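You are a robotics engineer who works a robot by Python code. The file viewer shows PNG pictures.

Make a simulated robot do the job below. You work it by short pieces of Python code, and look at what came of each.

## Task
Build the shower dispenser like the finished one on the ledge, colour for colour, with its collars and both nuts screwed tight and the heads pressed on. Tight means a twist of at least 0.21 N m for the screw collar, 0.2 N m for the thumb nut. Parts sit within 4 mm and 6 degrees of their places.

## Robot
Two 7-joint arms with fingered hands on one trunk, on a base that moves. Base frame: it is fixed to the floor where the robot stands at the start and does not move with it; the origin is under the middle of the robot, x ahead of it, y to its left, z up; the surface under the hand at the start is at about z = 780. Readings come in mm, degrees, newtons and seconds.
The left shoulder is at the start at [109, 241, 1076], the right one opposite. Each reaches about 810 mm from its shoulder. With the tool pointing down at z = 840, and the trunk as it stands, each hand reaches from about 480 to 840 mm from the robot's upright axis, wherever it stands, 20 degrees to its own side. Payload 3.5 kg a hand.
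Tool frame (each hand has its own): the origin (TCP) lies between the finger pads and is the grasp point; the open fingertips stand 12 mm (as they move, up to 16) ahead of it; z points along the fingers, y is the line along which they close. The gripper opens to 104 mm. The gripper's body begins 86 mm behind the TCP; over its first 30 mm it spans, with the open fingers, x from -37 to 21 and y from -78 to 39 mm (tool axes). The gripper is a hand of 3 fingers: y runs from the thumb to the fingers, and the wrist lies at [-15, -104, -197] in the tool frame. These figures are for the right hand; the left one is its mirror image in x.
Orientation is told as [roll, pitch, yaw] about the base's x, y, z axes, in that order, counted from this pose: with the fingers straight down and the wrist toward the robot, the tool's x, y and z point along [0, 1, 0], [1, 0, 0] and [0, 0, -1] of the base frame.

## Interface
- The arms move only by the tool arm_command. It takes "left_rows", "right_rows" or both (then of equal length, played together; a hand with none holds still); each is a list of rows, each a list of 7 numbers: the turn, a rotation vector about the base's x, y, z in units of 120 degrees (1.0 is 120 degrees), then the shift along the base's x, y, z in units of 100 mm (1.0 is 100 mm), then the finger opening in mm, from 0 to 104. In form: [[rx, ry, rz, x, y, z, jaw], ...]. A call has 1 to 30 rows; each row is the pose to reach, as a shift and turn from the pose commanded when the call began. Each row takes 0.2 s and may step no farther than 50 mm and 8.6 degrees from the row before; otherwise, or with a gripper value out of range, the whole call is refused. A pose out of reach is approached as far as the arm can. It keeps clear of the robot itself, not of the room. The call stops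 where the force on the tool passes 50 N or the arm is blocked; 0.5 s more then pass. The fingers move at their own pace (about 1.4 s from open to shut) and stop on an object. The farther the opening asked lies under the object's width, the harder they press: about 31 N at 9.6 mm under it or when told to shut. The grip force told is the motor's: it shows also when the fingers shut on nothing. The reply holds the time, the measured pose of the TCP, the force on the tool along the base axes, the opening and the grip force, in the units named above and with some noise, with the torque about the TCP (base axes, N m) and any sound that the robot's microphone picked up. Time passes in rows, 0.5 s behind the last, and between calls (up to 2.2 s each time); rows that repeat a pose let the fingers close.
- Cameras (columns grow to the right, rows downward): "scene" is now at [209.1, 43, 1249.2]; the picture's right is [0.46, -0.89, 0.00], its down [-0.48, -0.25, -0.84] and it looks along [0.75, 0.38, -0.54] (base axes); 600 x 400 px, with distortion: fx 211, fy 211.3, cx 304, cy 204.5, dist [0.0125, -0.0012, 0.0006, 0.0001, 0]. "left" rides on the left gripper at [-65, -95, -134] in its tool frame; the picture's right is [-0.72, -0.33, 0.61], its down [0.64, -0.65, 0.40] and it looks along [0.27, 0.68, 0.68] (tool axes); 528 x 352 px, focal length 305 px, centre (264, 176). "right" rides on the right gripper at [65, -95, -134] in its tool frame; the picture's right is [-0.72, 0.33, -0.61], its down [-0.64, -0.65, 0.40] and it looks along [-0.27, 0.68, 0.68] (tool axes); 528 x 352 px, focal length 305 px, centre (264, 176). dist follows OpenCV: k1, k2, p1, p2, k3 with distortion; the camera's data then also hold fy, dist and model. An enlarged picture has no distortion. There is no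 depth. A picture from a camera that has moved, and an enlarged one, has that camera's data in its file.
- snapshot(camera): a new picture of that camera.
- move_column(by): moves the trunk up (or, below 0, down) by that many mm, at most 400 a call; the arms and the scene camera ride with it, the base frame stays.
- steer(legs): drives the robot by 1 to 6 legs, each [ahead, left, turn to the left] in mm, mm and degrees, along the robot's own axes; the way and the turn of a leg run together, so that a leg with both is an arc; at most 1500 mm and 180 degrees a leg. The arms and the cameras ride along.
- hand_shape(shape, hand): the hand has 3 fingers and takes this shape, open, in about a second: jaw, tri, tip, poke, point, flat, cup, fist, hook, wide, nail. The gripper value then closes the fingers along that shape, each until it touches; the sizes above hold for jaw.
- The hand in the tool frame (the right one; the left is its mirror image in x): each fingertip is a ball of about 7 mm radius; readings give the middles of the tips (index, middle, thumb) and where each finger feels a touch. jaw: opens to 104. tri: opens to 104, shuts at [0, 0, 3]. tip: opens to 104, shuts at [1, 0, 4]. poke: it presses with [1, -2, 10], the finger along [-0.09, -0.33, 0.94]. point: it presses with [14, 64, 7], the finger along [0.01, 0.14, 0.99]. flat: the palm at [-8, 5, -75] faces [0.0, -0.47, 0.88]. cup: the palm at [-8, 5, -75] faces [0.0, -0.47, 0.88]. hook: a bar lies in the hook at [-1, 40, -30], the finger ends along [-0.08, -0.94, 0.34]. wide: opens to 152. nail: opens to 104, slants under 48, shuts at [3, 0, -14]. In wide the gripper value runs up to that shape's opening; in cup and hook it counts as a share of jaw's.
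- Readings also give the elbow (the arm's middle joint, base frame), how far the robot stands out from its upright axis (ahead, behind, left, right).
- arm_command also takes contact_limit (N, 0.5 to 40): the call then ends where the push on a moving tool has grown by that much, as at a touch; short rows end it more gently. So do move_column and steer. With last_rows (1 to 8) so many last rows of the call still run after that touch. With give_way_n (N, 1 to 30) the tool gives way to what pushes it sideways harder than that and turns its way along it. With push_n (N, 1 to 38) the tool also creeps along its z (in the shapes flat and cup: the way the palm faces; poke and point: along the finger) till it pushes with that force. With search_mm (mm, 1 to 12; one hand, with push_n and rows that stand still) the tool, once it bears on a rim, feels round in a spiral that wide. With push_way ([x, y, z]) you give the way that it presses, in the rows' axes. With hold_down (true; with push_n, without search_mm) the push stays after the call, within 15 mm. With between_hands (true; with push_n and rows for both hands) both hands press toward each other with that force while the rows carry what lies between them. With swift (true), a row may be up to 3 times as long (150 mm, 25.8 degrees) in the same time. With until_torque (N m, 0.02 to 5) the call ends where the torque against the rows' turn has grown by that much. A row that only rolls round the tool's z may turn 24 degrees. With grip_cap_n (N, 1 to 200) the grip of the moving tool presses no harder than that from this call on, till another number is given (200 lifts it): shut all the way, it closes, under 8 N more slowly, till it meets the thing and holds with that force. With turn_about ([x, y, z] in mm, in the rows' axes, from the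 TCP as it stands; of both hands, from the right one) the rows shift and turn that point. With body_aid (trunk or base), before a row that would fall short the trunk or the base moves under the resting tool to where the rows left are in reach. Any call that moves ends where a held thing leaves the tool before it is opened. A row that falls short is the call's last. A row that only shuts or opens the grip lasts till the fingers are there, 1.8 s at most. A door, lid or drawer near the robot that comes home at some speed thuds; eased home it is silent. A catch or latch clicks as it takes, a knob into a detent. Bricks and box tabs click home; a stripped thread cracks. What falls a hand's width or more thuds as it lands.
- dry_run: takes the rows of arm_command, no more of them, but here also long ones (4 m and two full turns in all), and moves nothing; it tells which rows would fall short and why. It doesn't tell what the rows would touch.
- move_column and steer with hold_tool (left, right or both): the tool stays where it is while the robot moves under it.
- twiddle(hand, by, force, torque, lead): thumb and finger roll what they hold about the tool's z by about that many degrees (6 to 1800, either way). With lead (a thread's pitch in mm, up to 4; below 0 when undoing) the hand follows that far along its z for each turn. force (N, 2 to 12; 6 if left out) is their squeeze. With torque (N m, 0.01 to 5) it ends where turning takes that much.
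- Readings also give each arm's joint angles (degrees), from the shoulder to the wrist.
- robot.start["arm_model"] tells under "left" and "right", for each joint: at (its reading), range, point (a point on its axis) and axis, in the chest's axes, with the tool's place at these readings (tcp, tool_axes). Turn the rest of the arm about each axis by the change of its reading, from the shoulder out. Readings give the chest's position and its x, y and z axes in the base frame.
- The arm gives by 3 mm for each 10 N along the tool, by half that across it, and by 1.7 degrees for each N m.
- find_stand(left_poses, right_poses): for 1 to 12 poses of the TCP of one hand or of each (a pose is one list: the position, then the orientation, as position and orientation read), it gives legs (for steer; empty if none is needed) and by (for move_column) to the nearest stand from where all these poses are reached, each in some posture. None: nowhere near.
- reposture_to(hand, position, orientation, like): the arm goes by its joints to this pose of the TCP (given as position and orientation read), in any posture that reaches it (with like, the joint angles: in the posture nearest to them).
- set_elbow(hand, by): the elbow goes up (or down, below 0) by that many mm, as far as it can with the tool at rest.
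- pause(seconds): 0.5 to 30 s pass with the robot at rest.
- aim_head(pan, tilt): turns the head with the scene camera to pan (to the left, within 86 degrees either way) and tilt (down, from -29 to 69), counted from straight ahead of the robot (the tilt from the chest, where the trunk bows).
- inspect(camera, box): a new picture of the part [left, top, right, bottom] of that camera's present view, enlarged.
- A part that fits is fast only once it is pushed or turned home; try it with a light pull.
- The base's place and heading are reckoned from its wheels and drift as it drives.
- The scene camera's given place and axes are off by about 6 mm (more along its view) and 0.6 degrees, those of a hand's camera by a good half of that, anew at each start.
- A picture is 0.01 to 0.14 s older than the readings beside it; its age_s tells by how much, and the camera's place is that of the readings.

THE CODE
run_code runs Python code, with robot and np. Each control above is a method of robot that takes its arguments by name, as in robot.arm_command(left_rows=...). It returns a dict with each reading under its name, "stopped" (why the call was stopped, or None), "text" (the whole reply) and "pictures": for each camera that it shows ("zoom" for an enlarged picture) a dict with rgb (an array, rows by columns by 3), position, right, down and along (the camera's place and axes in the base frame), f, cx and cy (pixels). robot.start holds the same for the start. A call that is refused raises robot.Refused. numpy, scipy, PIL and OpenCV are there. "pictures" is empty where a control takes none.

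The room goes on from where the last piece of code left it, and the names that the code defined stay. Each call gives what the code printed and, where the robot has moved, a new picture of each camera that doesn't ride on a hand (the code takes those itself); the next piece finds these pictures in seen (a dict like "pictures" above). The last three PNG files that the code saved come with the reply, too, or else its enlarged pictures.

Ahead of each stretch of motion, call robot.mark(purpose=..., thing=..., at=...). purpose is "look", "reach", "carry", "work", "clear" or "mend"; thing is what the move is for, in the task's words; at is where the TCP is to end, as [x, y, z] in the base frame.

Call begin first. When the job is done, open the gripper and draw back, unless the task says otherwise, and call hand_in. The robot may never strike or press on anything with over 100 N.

Request:
begin()

```text
The code runs in /workdir/runs/start0.
time: 0.0
left_position: [362.1, 436.8, 1136.8]
left_orientation: [0.0, 0.0, 0.0]
left_force: [0.2, -0.7, 0.4]
left_moment: [0.02, -0.01, -0.04]
left_finger_gap: 103.5
left_gripper_force: 0.1
left_shape: jaw
left_fingertips: [[-5.4, 57.9, 2.7], [10.5, 59.6, 4.3], [0.4, -59.0, 1.7]]
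left_joint angles: [29.0, 90.9, 45.0, 114.0, 100.4, -110.2, 26.3]
left_elbow: [120.6, 541.3, 1104.3]
right_position: [535.0, 9.2, 1140.2]
right_orientation: [-0.1, 0.1, 0.0]
right_force: [-0.3, 0.3, 0.1]
right_moment: [0.01, -0.01, -0.01]
right_finger_gap: 103.7
right_gripper_force: 0.0
right_shape: jaw
right_fingertips: [[6.1, 57.8, 3.5], [-11.0, 58.8, 4.3], [-0.1, -59.5, 1.5]]
right_joint angles: [120.9, 3.0, -58.1, 81.9, 62.8, -115.2, 66.8]
right_elbow: [395.4, -231.7, 1178.2]
trunk travel left (down, up): [-175.0, 579.0]
robot x, y, heading: [-3.0, -3.0, 0.4]
stands out: [611.0, 240.0, 603.0, 307.0]
chest position: [89.7, -0.1, 1080.8]
chest axes: [[0.9685, 0.0, -0.2489], [0.0, 1.0, 0.0], [0.2489, 0.0, 0.9685]]
head pan, tilt: [27.2, 32.9]
at 0 s; pictures: scene
```

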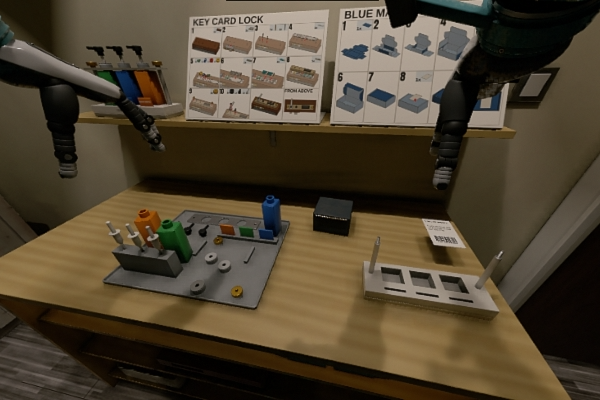

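```python
from PIL import Image
import json
print({k:v for k,v in robot.start.items() if k not in('pictures','text')})
def save(p,name,scale=1):
    im=Image.fromarray(np.asarray(p['rgb']).astype(np.uint8))
    if scale!=1: im=im.resize((int(im.width*scale),int(im.height*scale)),Image.LANCZOS)
    im.save(name)
S0=robot.start['pictures']['scene']
print({k:v for k,v in S0.items() if k!='rgb'})
z1=robot.inspect(camera='scene',box=[70,35,200,125])
z2=robot.inspect(camera='scene',box=[95,180,305,320])
z3=robot.inspect(camera='scene',box=[350,220,515,330])
for i,z in enumerate([z1,z2,z3]):
    p=z['pictures']['zoom']; print(p['rgb'].shape,{k:v for k,v in p.items() if k!='rgb'}); save(p,f'z{i}.png')
```

```text
{'stopped': None, 'time': 0.0, 'left_position': [362.1, 436.8, 1136.8], 'left_orientation': [0.0, 0.0, 0.0], 'left_force': [0.2, -0.7, 0.4], 'left_moment': [0.02, -0.01, -0.04], 'left_finger_gap': 103.5, 'left_gripper_force': 0.1, 'left_shape': 'jaw', 'left_fingertips': [[-5.4, 57.9, 2.7], [10.5, 59.6, 4.3], [0.4, -59.0, 1.7]], 'left_joint angles': [29.0, 90.9, 45.0, 114.0, 100.4, -110.2, 26.3], 'left_elbow': [120.6, 541.3, 1104.3], 'right_position': [535.0, 9.2, 1140.2], 'right_orientation': [-0.1, 0.1, 0.0], 'right_force': [-0.3, 0.3, 0.1], 'right_moment': [0.01, -0.01, -0.01], 'right_finger_gap': 103.7, 'right_gripper_force': 0.0, 'right_shape': 'jaw', 'right_fingertips': [[6.1, 57.8, 3.5], [-11.0, 58.8, 4.3], [-0.1, -59.5, 1.5]], 'right_joint angles': [120.9, 3.0, -58.1, 81.9, 62.8, -115.2, 66.8], 'right_elbow': [395.4, -231.7, 1178.2], 'trunk travel left (down, up)': [-175.0, 579.0], 'robot x, y, heading': [-3.0, -3.0, 0.4], 'stands out': [611.0, 240.0, 603.0, 307.0], 'chest position': [89.7, -0.1, 1080.8], 'chest axes': [[0.9685, 0.0, -0.2489], [0.0, 1.0, 0.0], [0.2489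, 0.0, 0.9685]], 'head pan, tilt': [27.2, 32.9], 'arm_model': {'left': {'at': [29.02, 90.87, 44.99, 113.96, 100.42, -110.19, 26.31], 'range': [[-66.0, 170.0], [-23.0, 147.0], [-147.0, 147.0], [2.0, 144.0], [-164.0, 164.0], [-115.0, 115.0], [-172.0, 172.0]], 'point': [[20.0, 173.5, 0.0], [20.0, 240.5, 0.0], [19.3, 331.0, 1.2], [25.7, 541.8, 31.6], [51.4, 530.8, 121.0], [99.6, 452.1, 286.2], [142.6, 452.1, 251.9]], 'axis': [[0.0, -1.0, 0.0], [0.8745, 0.0, 0.4851], [0.0074, -0.9999, -0.0133], [0.9613, 0.0107, -0.2754], [-0.2547, 0.4159, -0.873], [-0.2773, -0.8963, -0.3461], [-0.7816, 0.0009, 0.6238]], 'slides': [False, False, False, False, False, False, False], 'tcp': [249.9, 436.8, 121.2], 'tool_axes': [[0.0009, 1.0, -0.0003], [0.9686, -0.0007, 0.2488], [0.2488, -0.0005, -0.9686]]}, 'right': {'at': [120.94, 3.04, -58.14, 81.9, 62.84, -115.16, 66.82], 'range': [[-66.0, 170.0], [-23.0, 147.0], [-147.0, 147.0], [2.0, 144.0], [-164.0, 164.0], [-115.0, 115.0], [-172.0, 172.0]], 'point': [[20.0, -173.5, 0.0], [20.0, -240.5, 0.0], [97.5, -245.3, 46.4], [271.6, -232.1, 168.5], [287.2, -162.9, 229.6], [266.4, -5.4, 332.5], [309.4, -5.4, 298.2]], 'axis': [[0.0, -1.0, 0.0], [0.5141, 0.0, -0.8577], [0.8565, -0.053, 0.5134], [-0.4606, -0.5271, 0.7141], [-0.1097, 0.8322, 0.5435], [0.5734, -0.3936, 0.7185], [0.7815, -0.0004, -0.6239]], 'slides': [False, False, False, False, False, False, False], 'tcp': [416.6, 9.6, 167.4], 'tool_axes': [[0.0003, 1.0, -0.0002], [0.9686, -0.0003, 0.2486], [0.2486, -0.0003, -0.9686]]}}}
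{'position': array([ 209.1,   43. , 1249.2]), 'right': array([ 0.4576, -0.8891,  0.    ]), 'down': array([-0.4824, -0.2483, -0.84  ]), 'along': array([ 0.7469,  0.3844, -0.5426]), 'f': 211.0, 'cx': 304.0, 'cy': 204.5, 'fy': 211.3, 'dist': array([ 0.0125, -0.0012,  0.0006,  0.0001,  0.    ]), 'model': 'radial', 'age_s': 0.053}
(396, 600, 3) {'position': array([ 209.1,   43. , 1249.2]), 'right': array([ 0.4576, -0.8891,  0.    ]), 'down': array([-0.4824, -0.2483, -0.84  ]), 'along': array([ 0.7469,  0.3844, -0.5426]), 'f': 933.8, 'cx': 1038.7, 'cy': 742.7, 'age_s': 0.053}
(396, 600, 3) {'position': array([ 209.1,   43. , 1249.2]), 'right': array([ 0.4576, -0.8891,  0.    ]), 'down': array([-0.4824, -0.2483, -0.84  ]), 'along': array([ 0.7469,  0.3844, -0.5426]), 'f': 599.8, 'cx': 592.4, 'cy': 69.4, 'age_s': 0.053}
(396, 600, 3) {'position': array([ 209.1,   43. , 1249.2]), 'right': array([ 0.4576, -0.8891,  0.    ]), 'down': array([-0.4824, -0.2483, -0.84  ]), 'along': array([ 0.7469,  0.3844, -0.5426]), 'f': 763.3, 'cx': -160.2, 'cy': -54.9, 'age_s': 0.053}
at 0 s; pictures: z0.png, z1.png, z2.png
```

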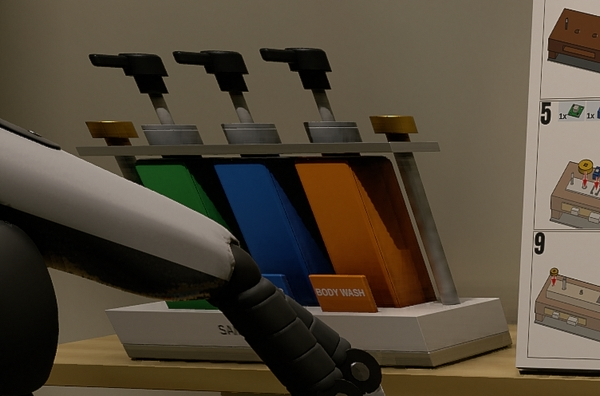

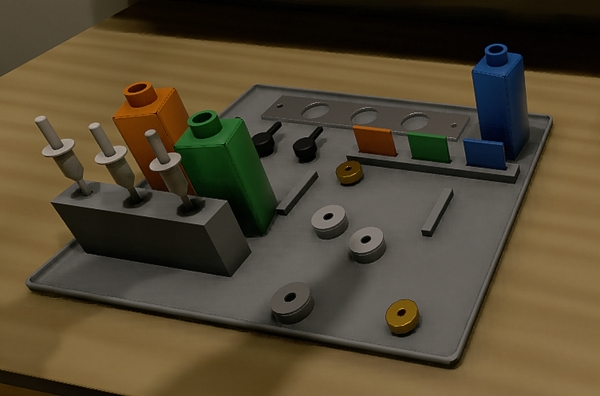

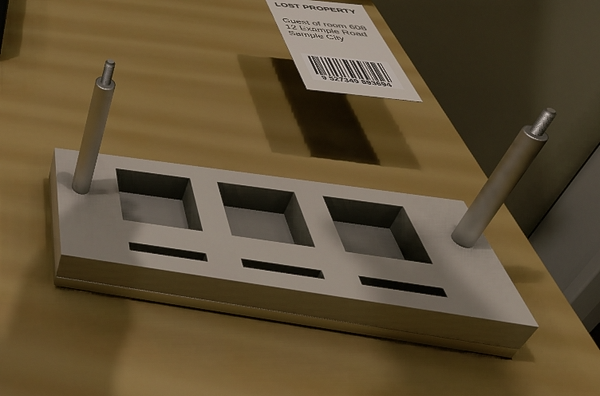

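```python
def zoom(box,name,cam='scene',scale=1.5):
    z=robot.inspect(camera=cam,box=box); p=z['pictures']['zoom']; save(p,name,scale); return p
Za=zoom([95,200,185,270],'z0.png',scale=2)
Zb=zoom([165,195,255,260],'z1.png',scale=2)
Zc=zoom([175,240,265,305],'z2.png',scale=2)
```

```text
at 0 s; pictures: z0.png, z1.png, z2.png
```

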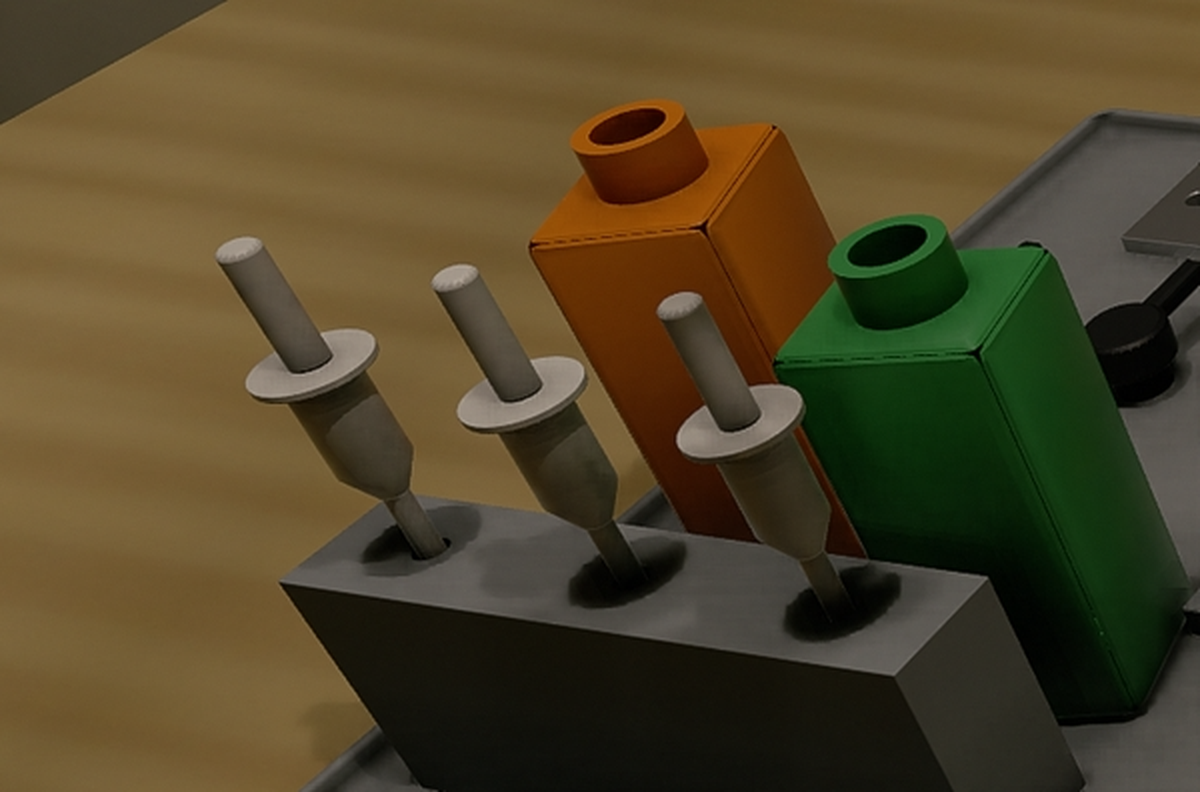

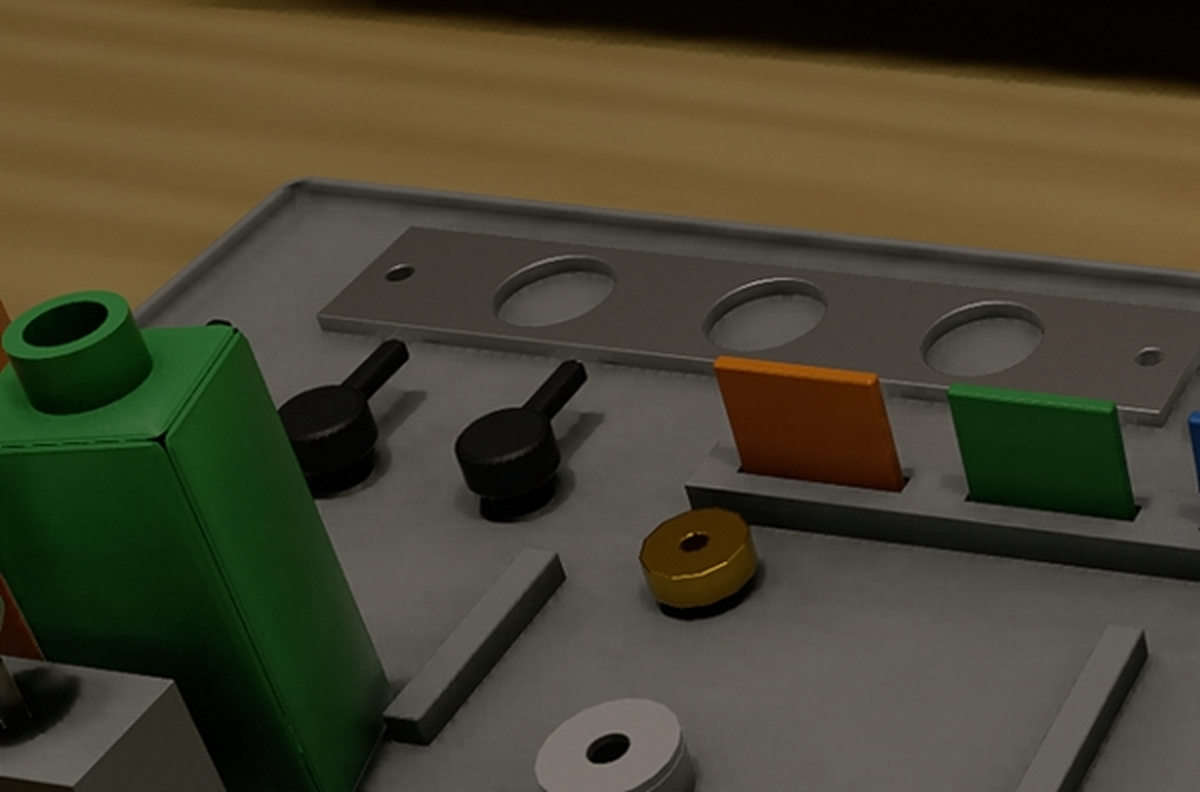

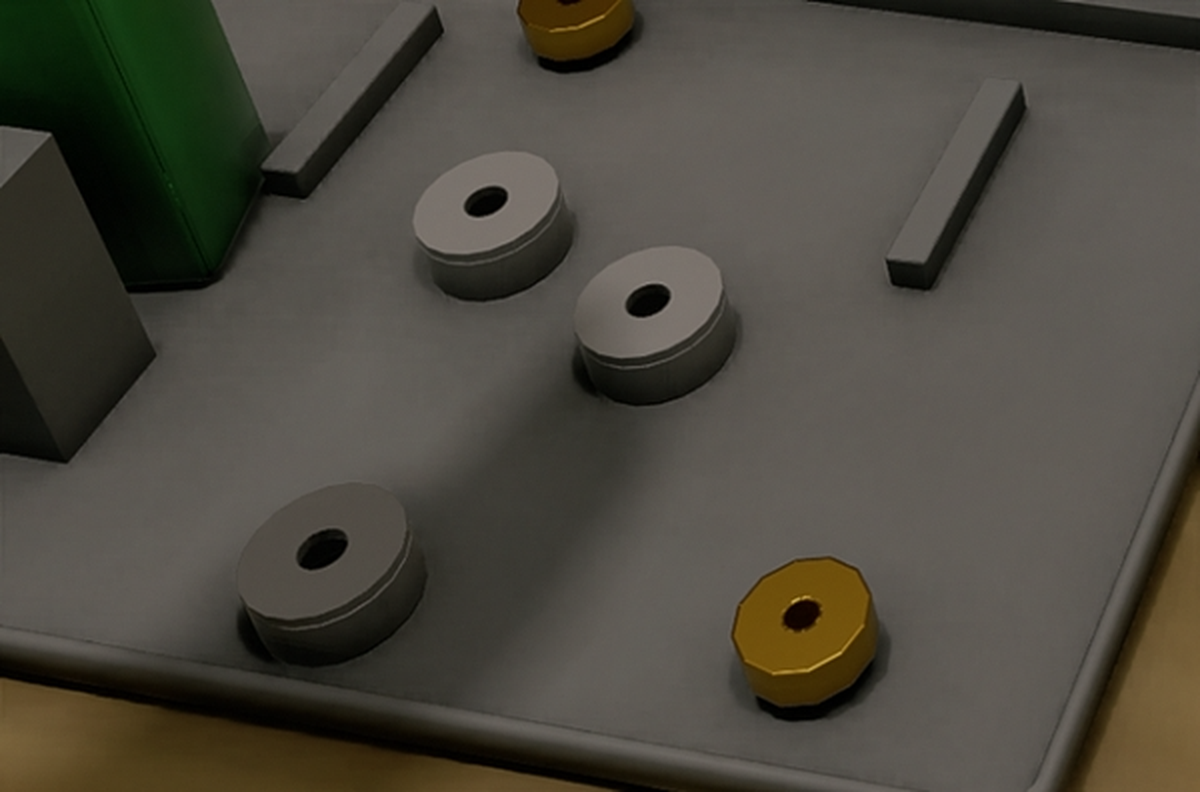

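```python
Zd=zoom([78,40,178,90],'z0.png',scale=2)
L0=robot.snapshot(camera='left')['pictures']['left']; save(L0,'z1.png',2)
R0=robot.snapshot(camera='right')['pictures']['right']; save(R0,'z2.png',2)
print({k:v for k,v in L0.items() if k!='rgb'});print({k:v for k,v in R0.items() if k!='rgb'})
```

```text
{'position': array([ 266.4,  371.7, 1269.8]), 'right': array([-0.3285, -0.7189, -0.6126]), 'down': array([-0.6521,  0.6417, -0.4036]), 'along': array([ 0.6833,  0.267 , -0.6796]), 'f': 305.0, 'cx': 264.0, 'cy': 176.0, 'age_s': 0.055}
{'position': array([ 438.3,   74.6, 1273.6]), 'right': array([ 0.3261, -0.7175,  0.6155]), 'down': array([-0.6532, -0.6417, -0.402 ]), 'along': array([ 0.6833, -0.2709, -0.678 ]), 'f': 305.0, 'cx': 264.0, 'cy': 176.0, 'age_s': 0.054}
at 0 s; pictures: z0.png, z1.png, z2.png
```

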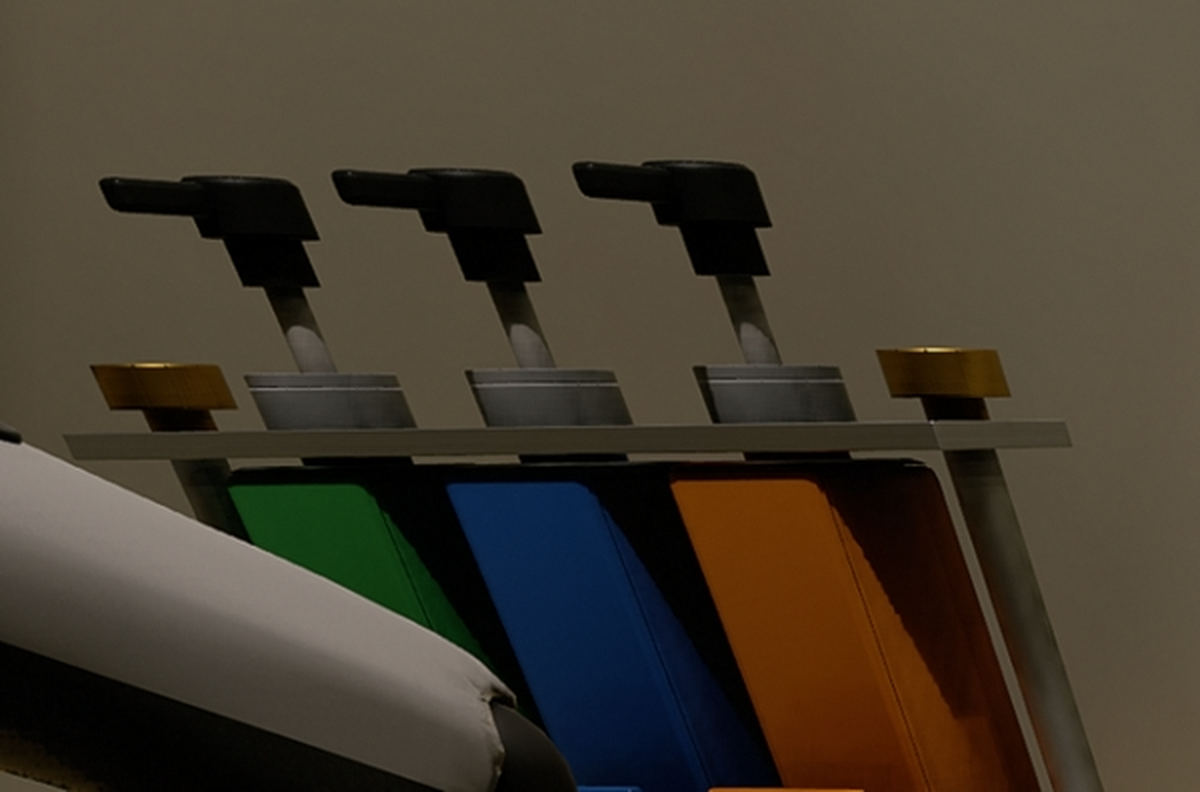

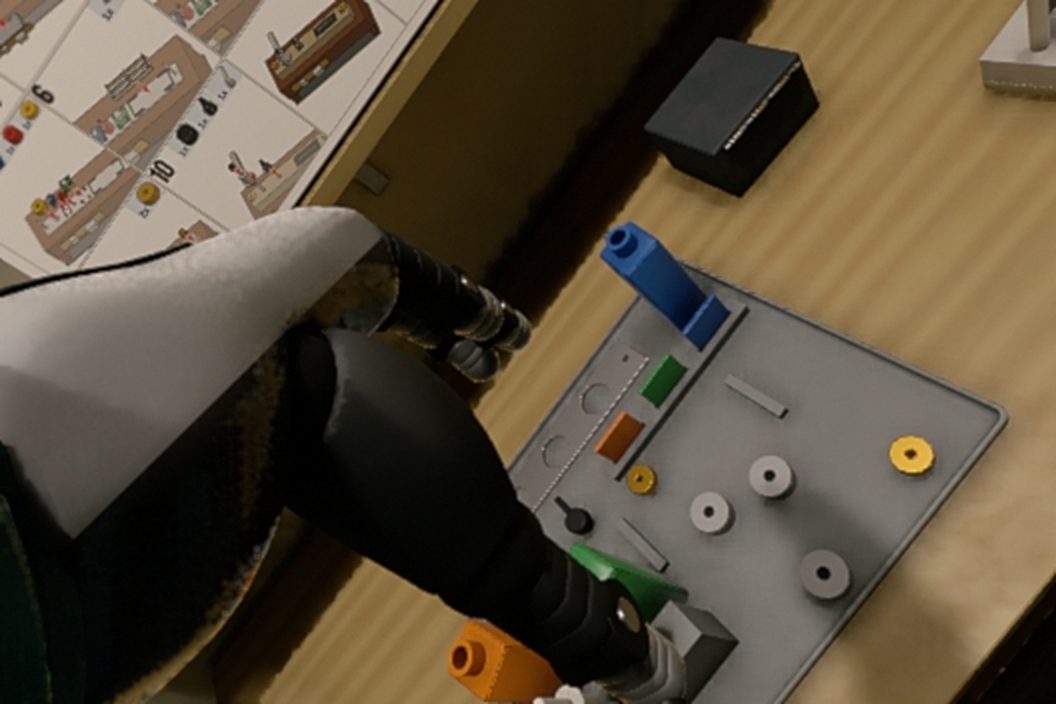

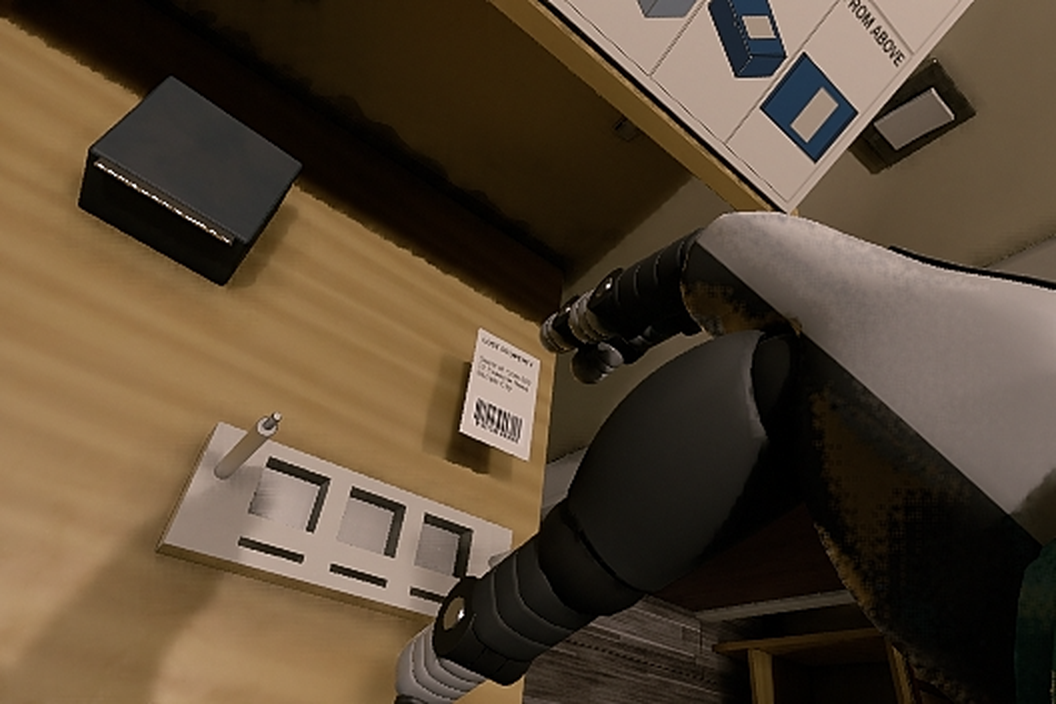

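```python
import cv2
from scipy.spatial.transform import Rotation as Rot
np.set_printoptions(precision=1,suppress=True,linewidth=160)
def ray(p,u,v,scale=1):
    # u,v in the (scaled) saved image
    u=(u+0.5)/scale-0.5; v=(v+0.5)/scale-0.5
    f=p['f']; fy=p.get('fy',f)
    x=(u-p['cx'])/f; y=(v-p['cy'])/fy
    if 'dist' in p:
        K=np.array([[f,0,p['cx']],[0,fy,p['cy']],[0,0,1]])
        x,y=cv2.undistortPoints(np.array([[[u,v]]],float),K,np.array(p['dist']))[0,0]
    d=np.array(p['right'])*x+np.array(p['down'])*y+np.array(p['along'])
    return np.array(p['position'],float),d/np.linalg.norm(d)
def onz(p,u,v,z,scale=1):
    o,d=ray(p,u,v,scale); return o+d*(z-o[2])/d[2]
def tri(*rays):
    A=np.zeros((3,3));b=np.zeros(3)
    for o,d in rays:
        M=np.eye(3)-np.outer(d,d);A+=M;b+=M@o
    X=np.linalg.solve(A,b)
    return X,[round(float(np.linalg.norm(np.cross(X-o,d))),1) for o,d in rays]
def proj(p,X,scale=1):
    X=np.atleast_2d(np.array(X,float))-np.array(p['position'])
    x=X@np.array(p['right']);y=X@np.array(p['down']);z=X@np.array(p['along'])
    x=x/z;y=y/z
    if 'dist' in p:
        k1,k2,p1,p2,k3=p['dist'];r2=x*x+y*y;k=1+k1*r2+k2*r2**2+k3*r2**3
        x,y=x*k+2*p1*x*y+p2*(r2+2*x*x),y*k+p1*(r2+2*y*y)+2*p2*x*y
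    uv=np.stack([p['f']*x+p['cx'],p.get('fy',p['f'])*y+p['cy']],1)
    return (uv+0.5)*scale-0.5
La=zoom([260,160,490,315],'z0.png','left',2)
Ra=zoom([70,195,270,330],'z1.png','right',2)
Ze=zoom([355,230,510,325],'z2.png','scene',2)
for p in (La,Ra,Ze): print(p['rgb'].shape,p['f'],p['cx'],p['cy'])
```

```text
(352, 528, 3) 692.6 11.9 36.3
(352, 528, 3) 795.2 509.1 -49.5
(396, 600, 3) 827.4 -198.9 -86.0
at 0 s; pictures: z0.png, z1.png, z2.png
```

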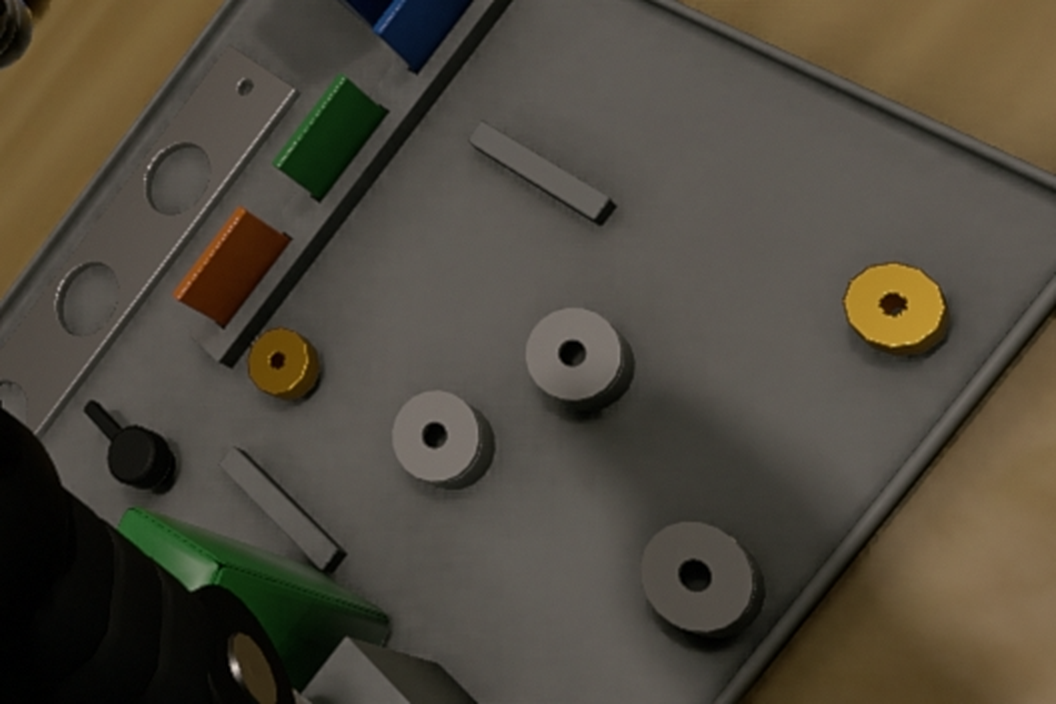

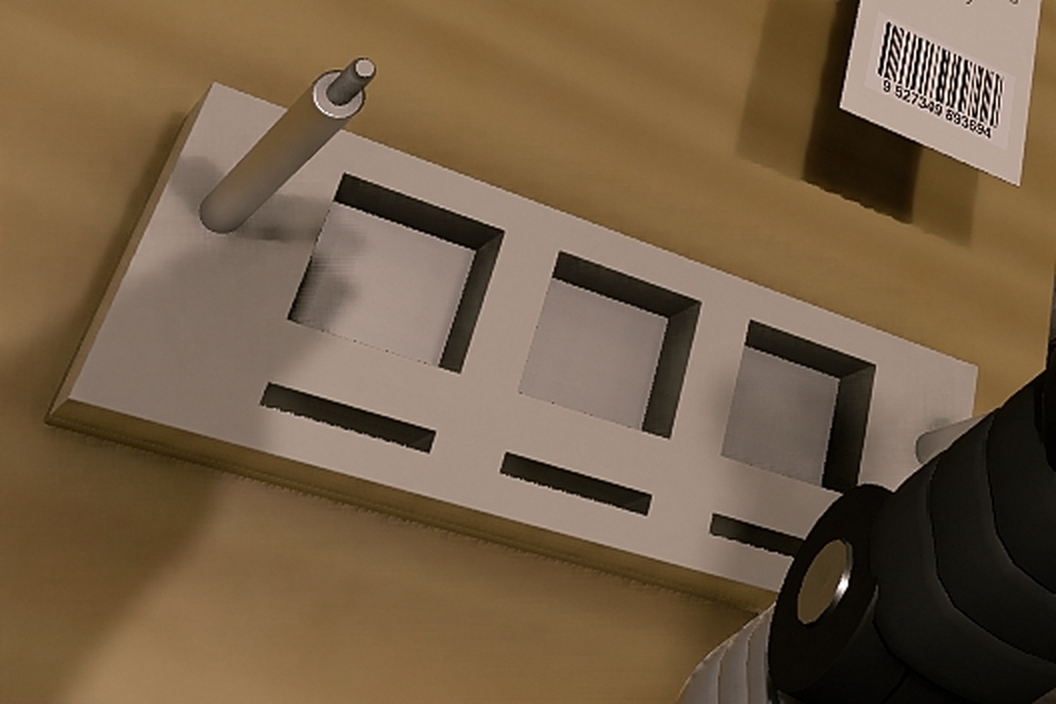

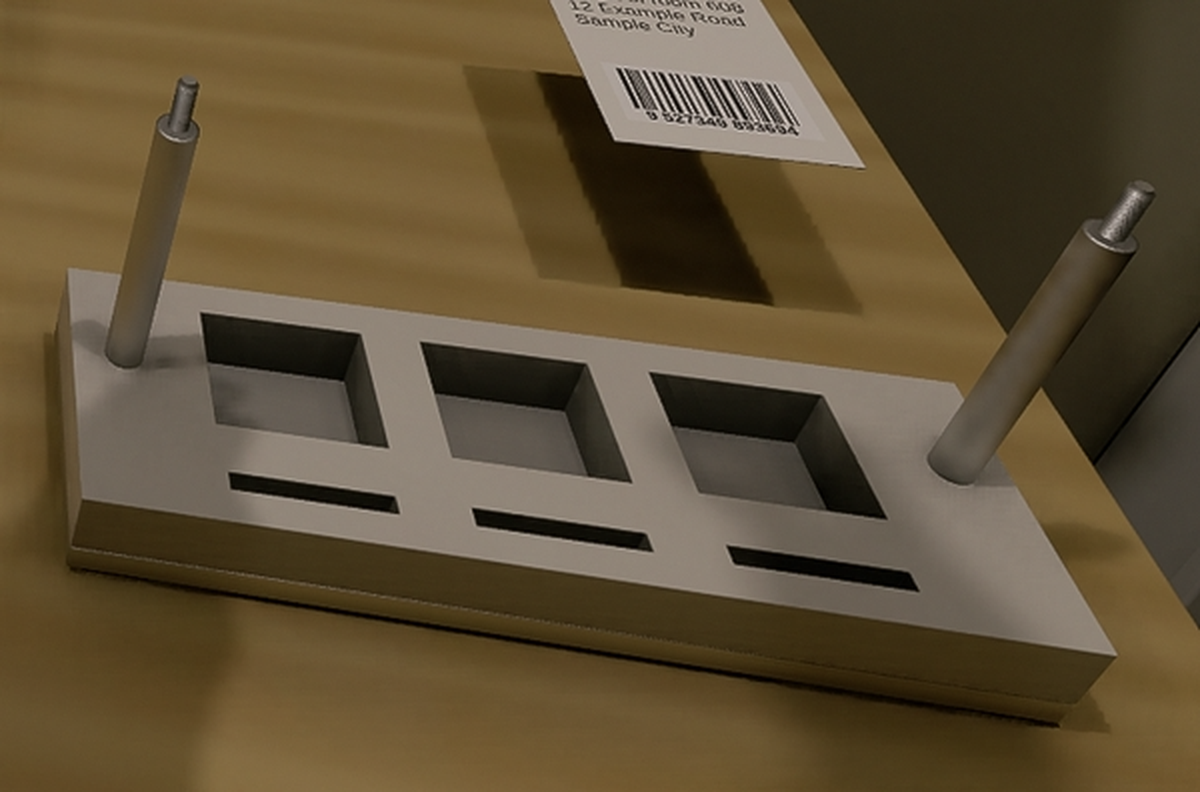

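```python
pairs={'base TL':((213,82),(68,268)),'base FL':((70,399),(82,498)),'base TR':((977,366),(955,382)),
'p1 TL':((344,173),(200,313)),'p1 TR':((504,230),(361,333)),'p1 FR':((460,373),(388,448)),'p1 FL':((288,319),(216,423)),
'p2 TL':((559,251),(420,342)),'p2 TR':((702,301),(587,363)),'p2 FR':((670,438),(632,482)),'p2 FL':((519,393),(452,457)),
'p3 TL':((750,319),(649,373)),'p3 TR':((876,365),(822,394)),'p3 FL':((722,455),(699,492)),
's1 TL':((269,382),(229,472)),'s1 TR':((436,431),(396,497)),'s1 FR':((431,452),(399,514)),'s1 FL':((260,405),(230,489)),
's2 TL':((506,452),(472,508)),'s2 FR':((648,515),(653,552)),'s3 TL':((713,513),(726,545)),
'post tip':((364,68),(188,81)),'post sh':((339,95),(178,128))}
for k,(a,b) in pairs.items():
    print(k,*tri(ray(Ra,*a,2),ray(Ze,*b,2)))
pairs={'c1':((434,435),(486,201)),'c2':((572,352),(648,300)),'c3':((695,575),(322,548)),'n2':((893,304),(802,613)),'bar':((600,222),(925,266))}
for k,(a,b) in pairs.items():
    print(k,*tri(ray(La,*a,2),ray(Zc,*b,2)))
pairs={'n1':((277,360),(694,542)),'hR':((244,87),(1149,356)),'h3':((177,178),(983,338)),'h2':((86,298),(765,314)),'head':((134,456),(503,436)),'orangeTL':((175,295),(716,358)),'orangeTR':((241,209),(878,374)),'greenTL':((275,163),(949,386)),'greenTR':((342,76),(1115,402))}
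for k,(a,b) in pairs.items():
    print(k,*tri(ray(La,*a,2),ray(Zb,*b,2)))
```

```text
base TL [636.7  82.8 811. ] [0.6, 0.6]
base FL [551.6  56.7 807.3] [0.5, 0.5]
base TR [ 712.8 -177.4  815.1] [3.3, 3.3]
p1 TL [637.6  38.8 810.7] [0.9, 0.9]
p1 TR [651.4  -9.3 812.3] [1.7, 1.7]
p1 FR [610.1 -22.5 810. ] [1.4, 1.4]
p1 FL [596.1  26.  809.3] [0.9, 0.9]
p2 TL [656.3 -27.  812.3] [1.7, 1.7]
p2 TR [670.9 -75.3 812.9] [2.0, 2.0]
p2 FR [629.6 -88.5 811.2] [2.1, 2.1]
p2 FL [614.6 -40.1 811.1] [1.4, 1.4]
p3 TL [676.3 -93.1 812.2] [2.2, 2.2]
p3 TR [ 689.4 -140.6  814.5] [2.5, 2.5]
p3 FL [ 634.5 -106.2  811.5] [2.1, 2.1]
s1 TL [580.3  19.4 808.3] [1.1, 1.1]
s1 TR [593.7 -26.3 808.9] [1.6, 1.6]
s1 FR [588.4 -28.1 808.4] [1.3, 1.3]
s1 FL [574.3  17.9 808.5] [0.9, 0.9]
s2 TL [599.5 -46.7 809.5] [1.7, 1.7]
s2 FR [607.5 -94.3 809.7] [2.0, 2.0]
s3 TL [ 618.6 -112.6  810.9] [2.2, 2.2]
post tip [609.2  58.9 927.8] [0.5, 0.5]
post sh [609.2  58.4 909.6] [0.6, 0.6]
c1 [471.9 481.9 790.4] [0.7, 0.7]
c2 [467.2 425.3 790.4] [0.9, 0.9]
c3 [388.  436.6 790.4] [1.3, 1.3]
n2 [422.3 339.2 788.4] [0.9, 0.9]
bar [513.  390.2 770. ] [2.7, 2.7]
n1 [534.  519.3 789.5] [0.4, 0.4]
hR [659.6 471.8 779.3] [0.6, 0.6]
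h3 [643.9 520.7 779.5] [0.5, 0.5]
h2 [623.7 587.  779.5] [0.1, 0.1]
head [535.6 590.1 796.4] [0.2, 0.2]
orangeTL [563.8 531.6 825.2] [0.4, 0.4]
orangeTR [579.  491.  822.5] [0.8, 0.8]
greenTL [583.  469.  824.8] [0.2, 0.2]
greenTR [598.1 428.  822.5] [1.0, 1.0]
at 0 s; pictures: none, as the robot has not moved
```

```python
save(S0,'z0.png',2)
Zf=zoom([0,250,240,400],'z1.png',scale=2)
Zg=zoom([85,80,185,125],'z2.png',scale=2)
for uv in [(0,296),(200,340),(400,385),(447,212),(545,400),(135,187),(0,255)]:
    print(uv,onz(S0,*uv,775))
```

```text
(0, 296) [155.  853.2 775. ]
(200, 340) [304.5 334.3 775. ]
(400, 385) [415.8 -42.2 775. ]
(447, 212) [1069.9 -142.2  775. ]
(545, 400) [ 508.5 -260.6  775. ]
(135, 187) [ 632.8 1157.3  775. ]
(0, 255) [ 201.7 1059.   775. ]
at 0 s; pictures: z0.png, z1.png, z2.png
```

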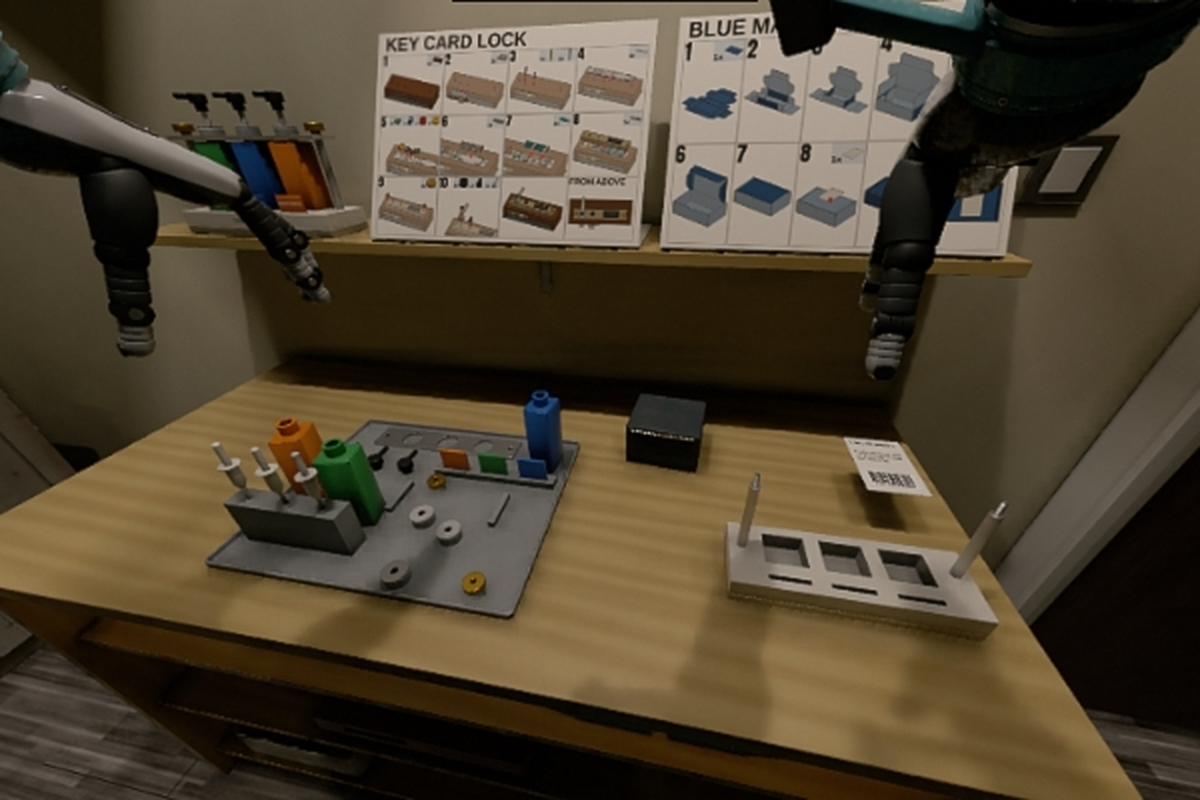

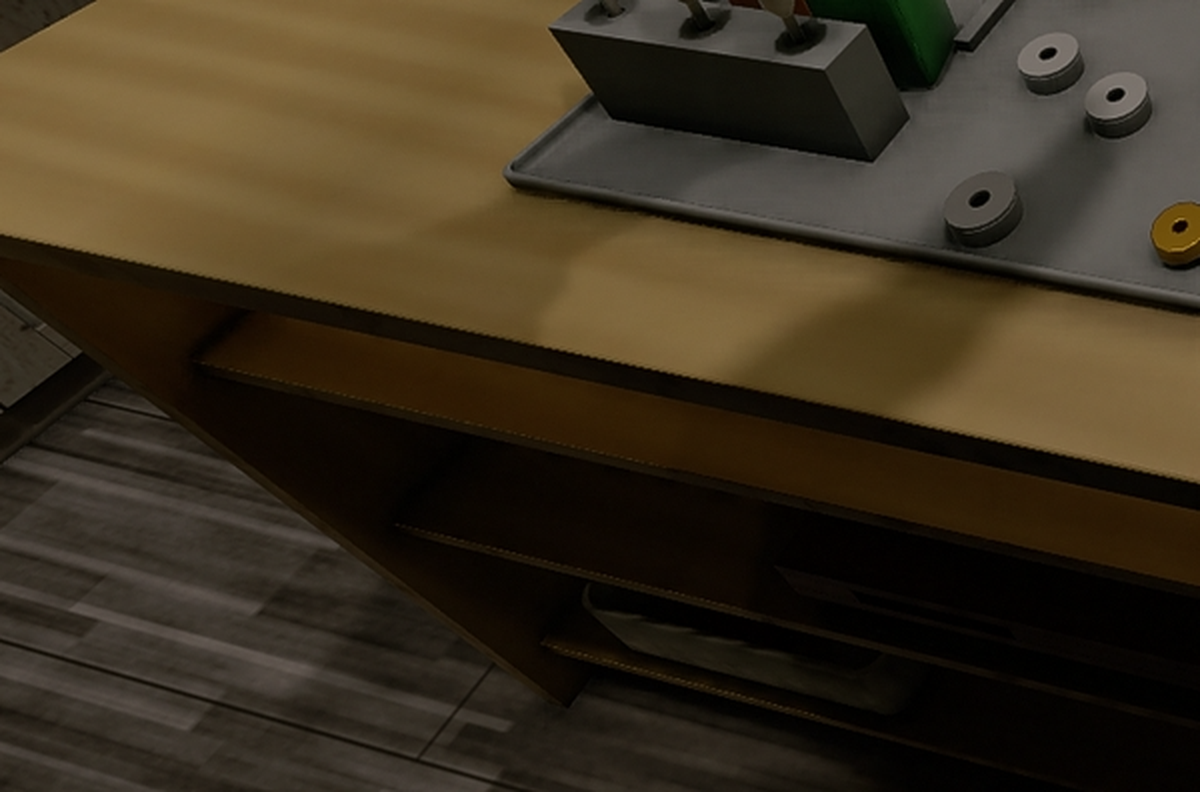

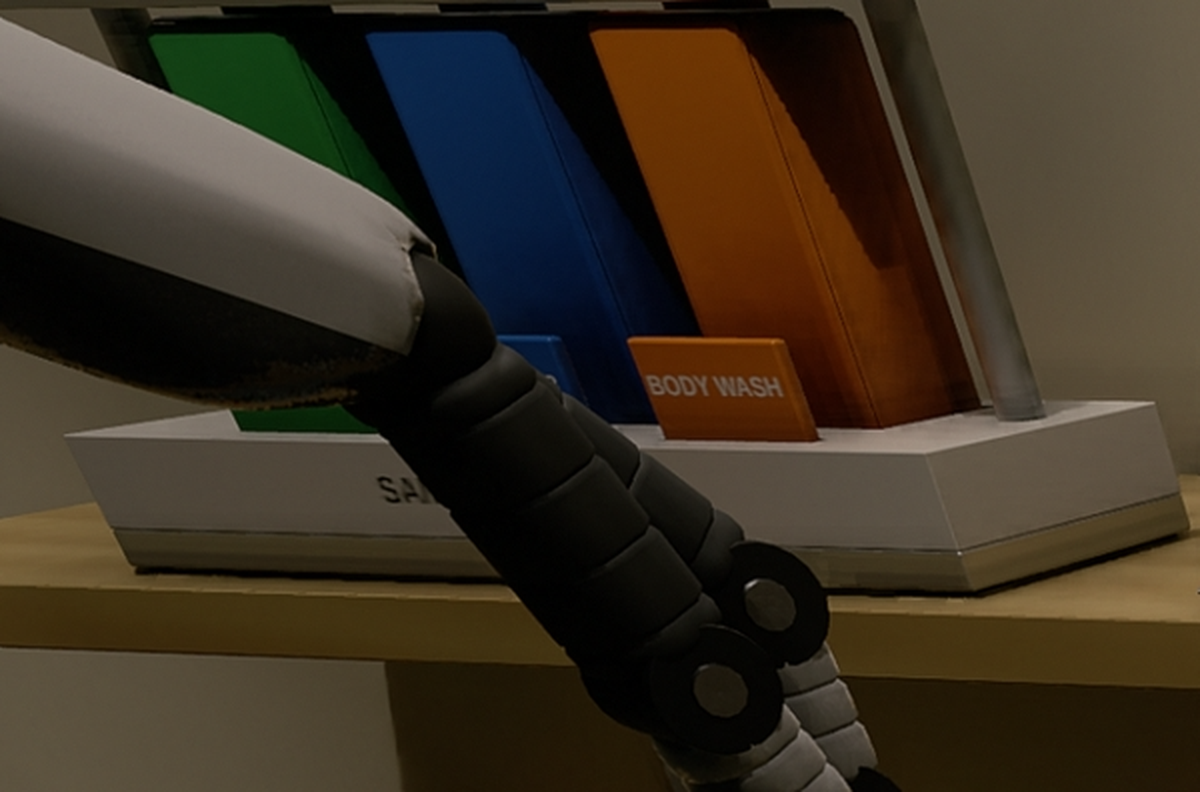

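```python
Lb=zoom([205,265,335,352],'z0.png','left',2)
Lc=zoom([275,100,395,180],'z1.png','left',2)
Zh=zoom([215,185,305,245],'z2.png','scene',2)
```

```text
at 0 s; pictures: z0.png, z1.png, z2.png
```

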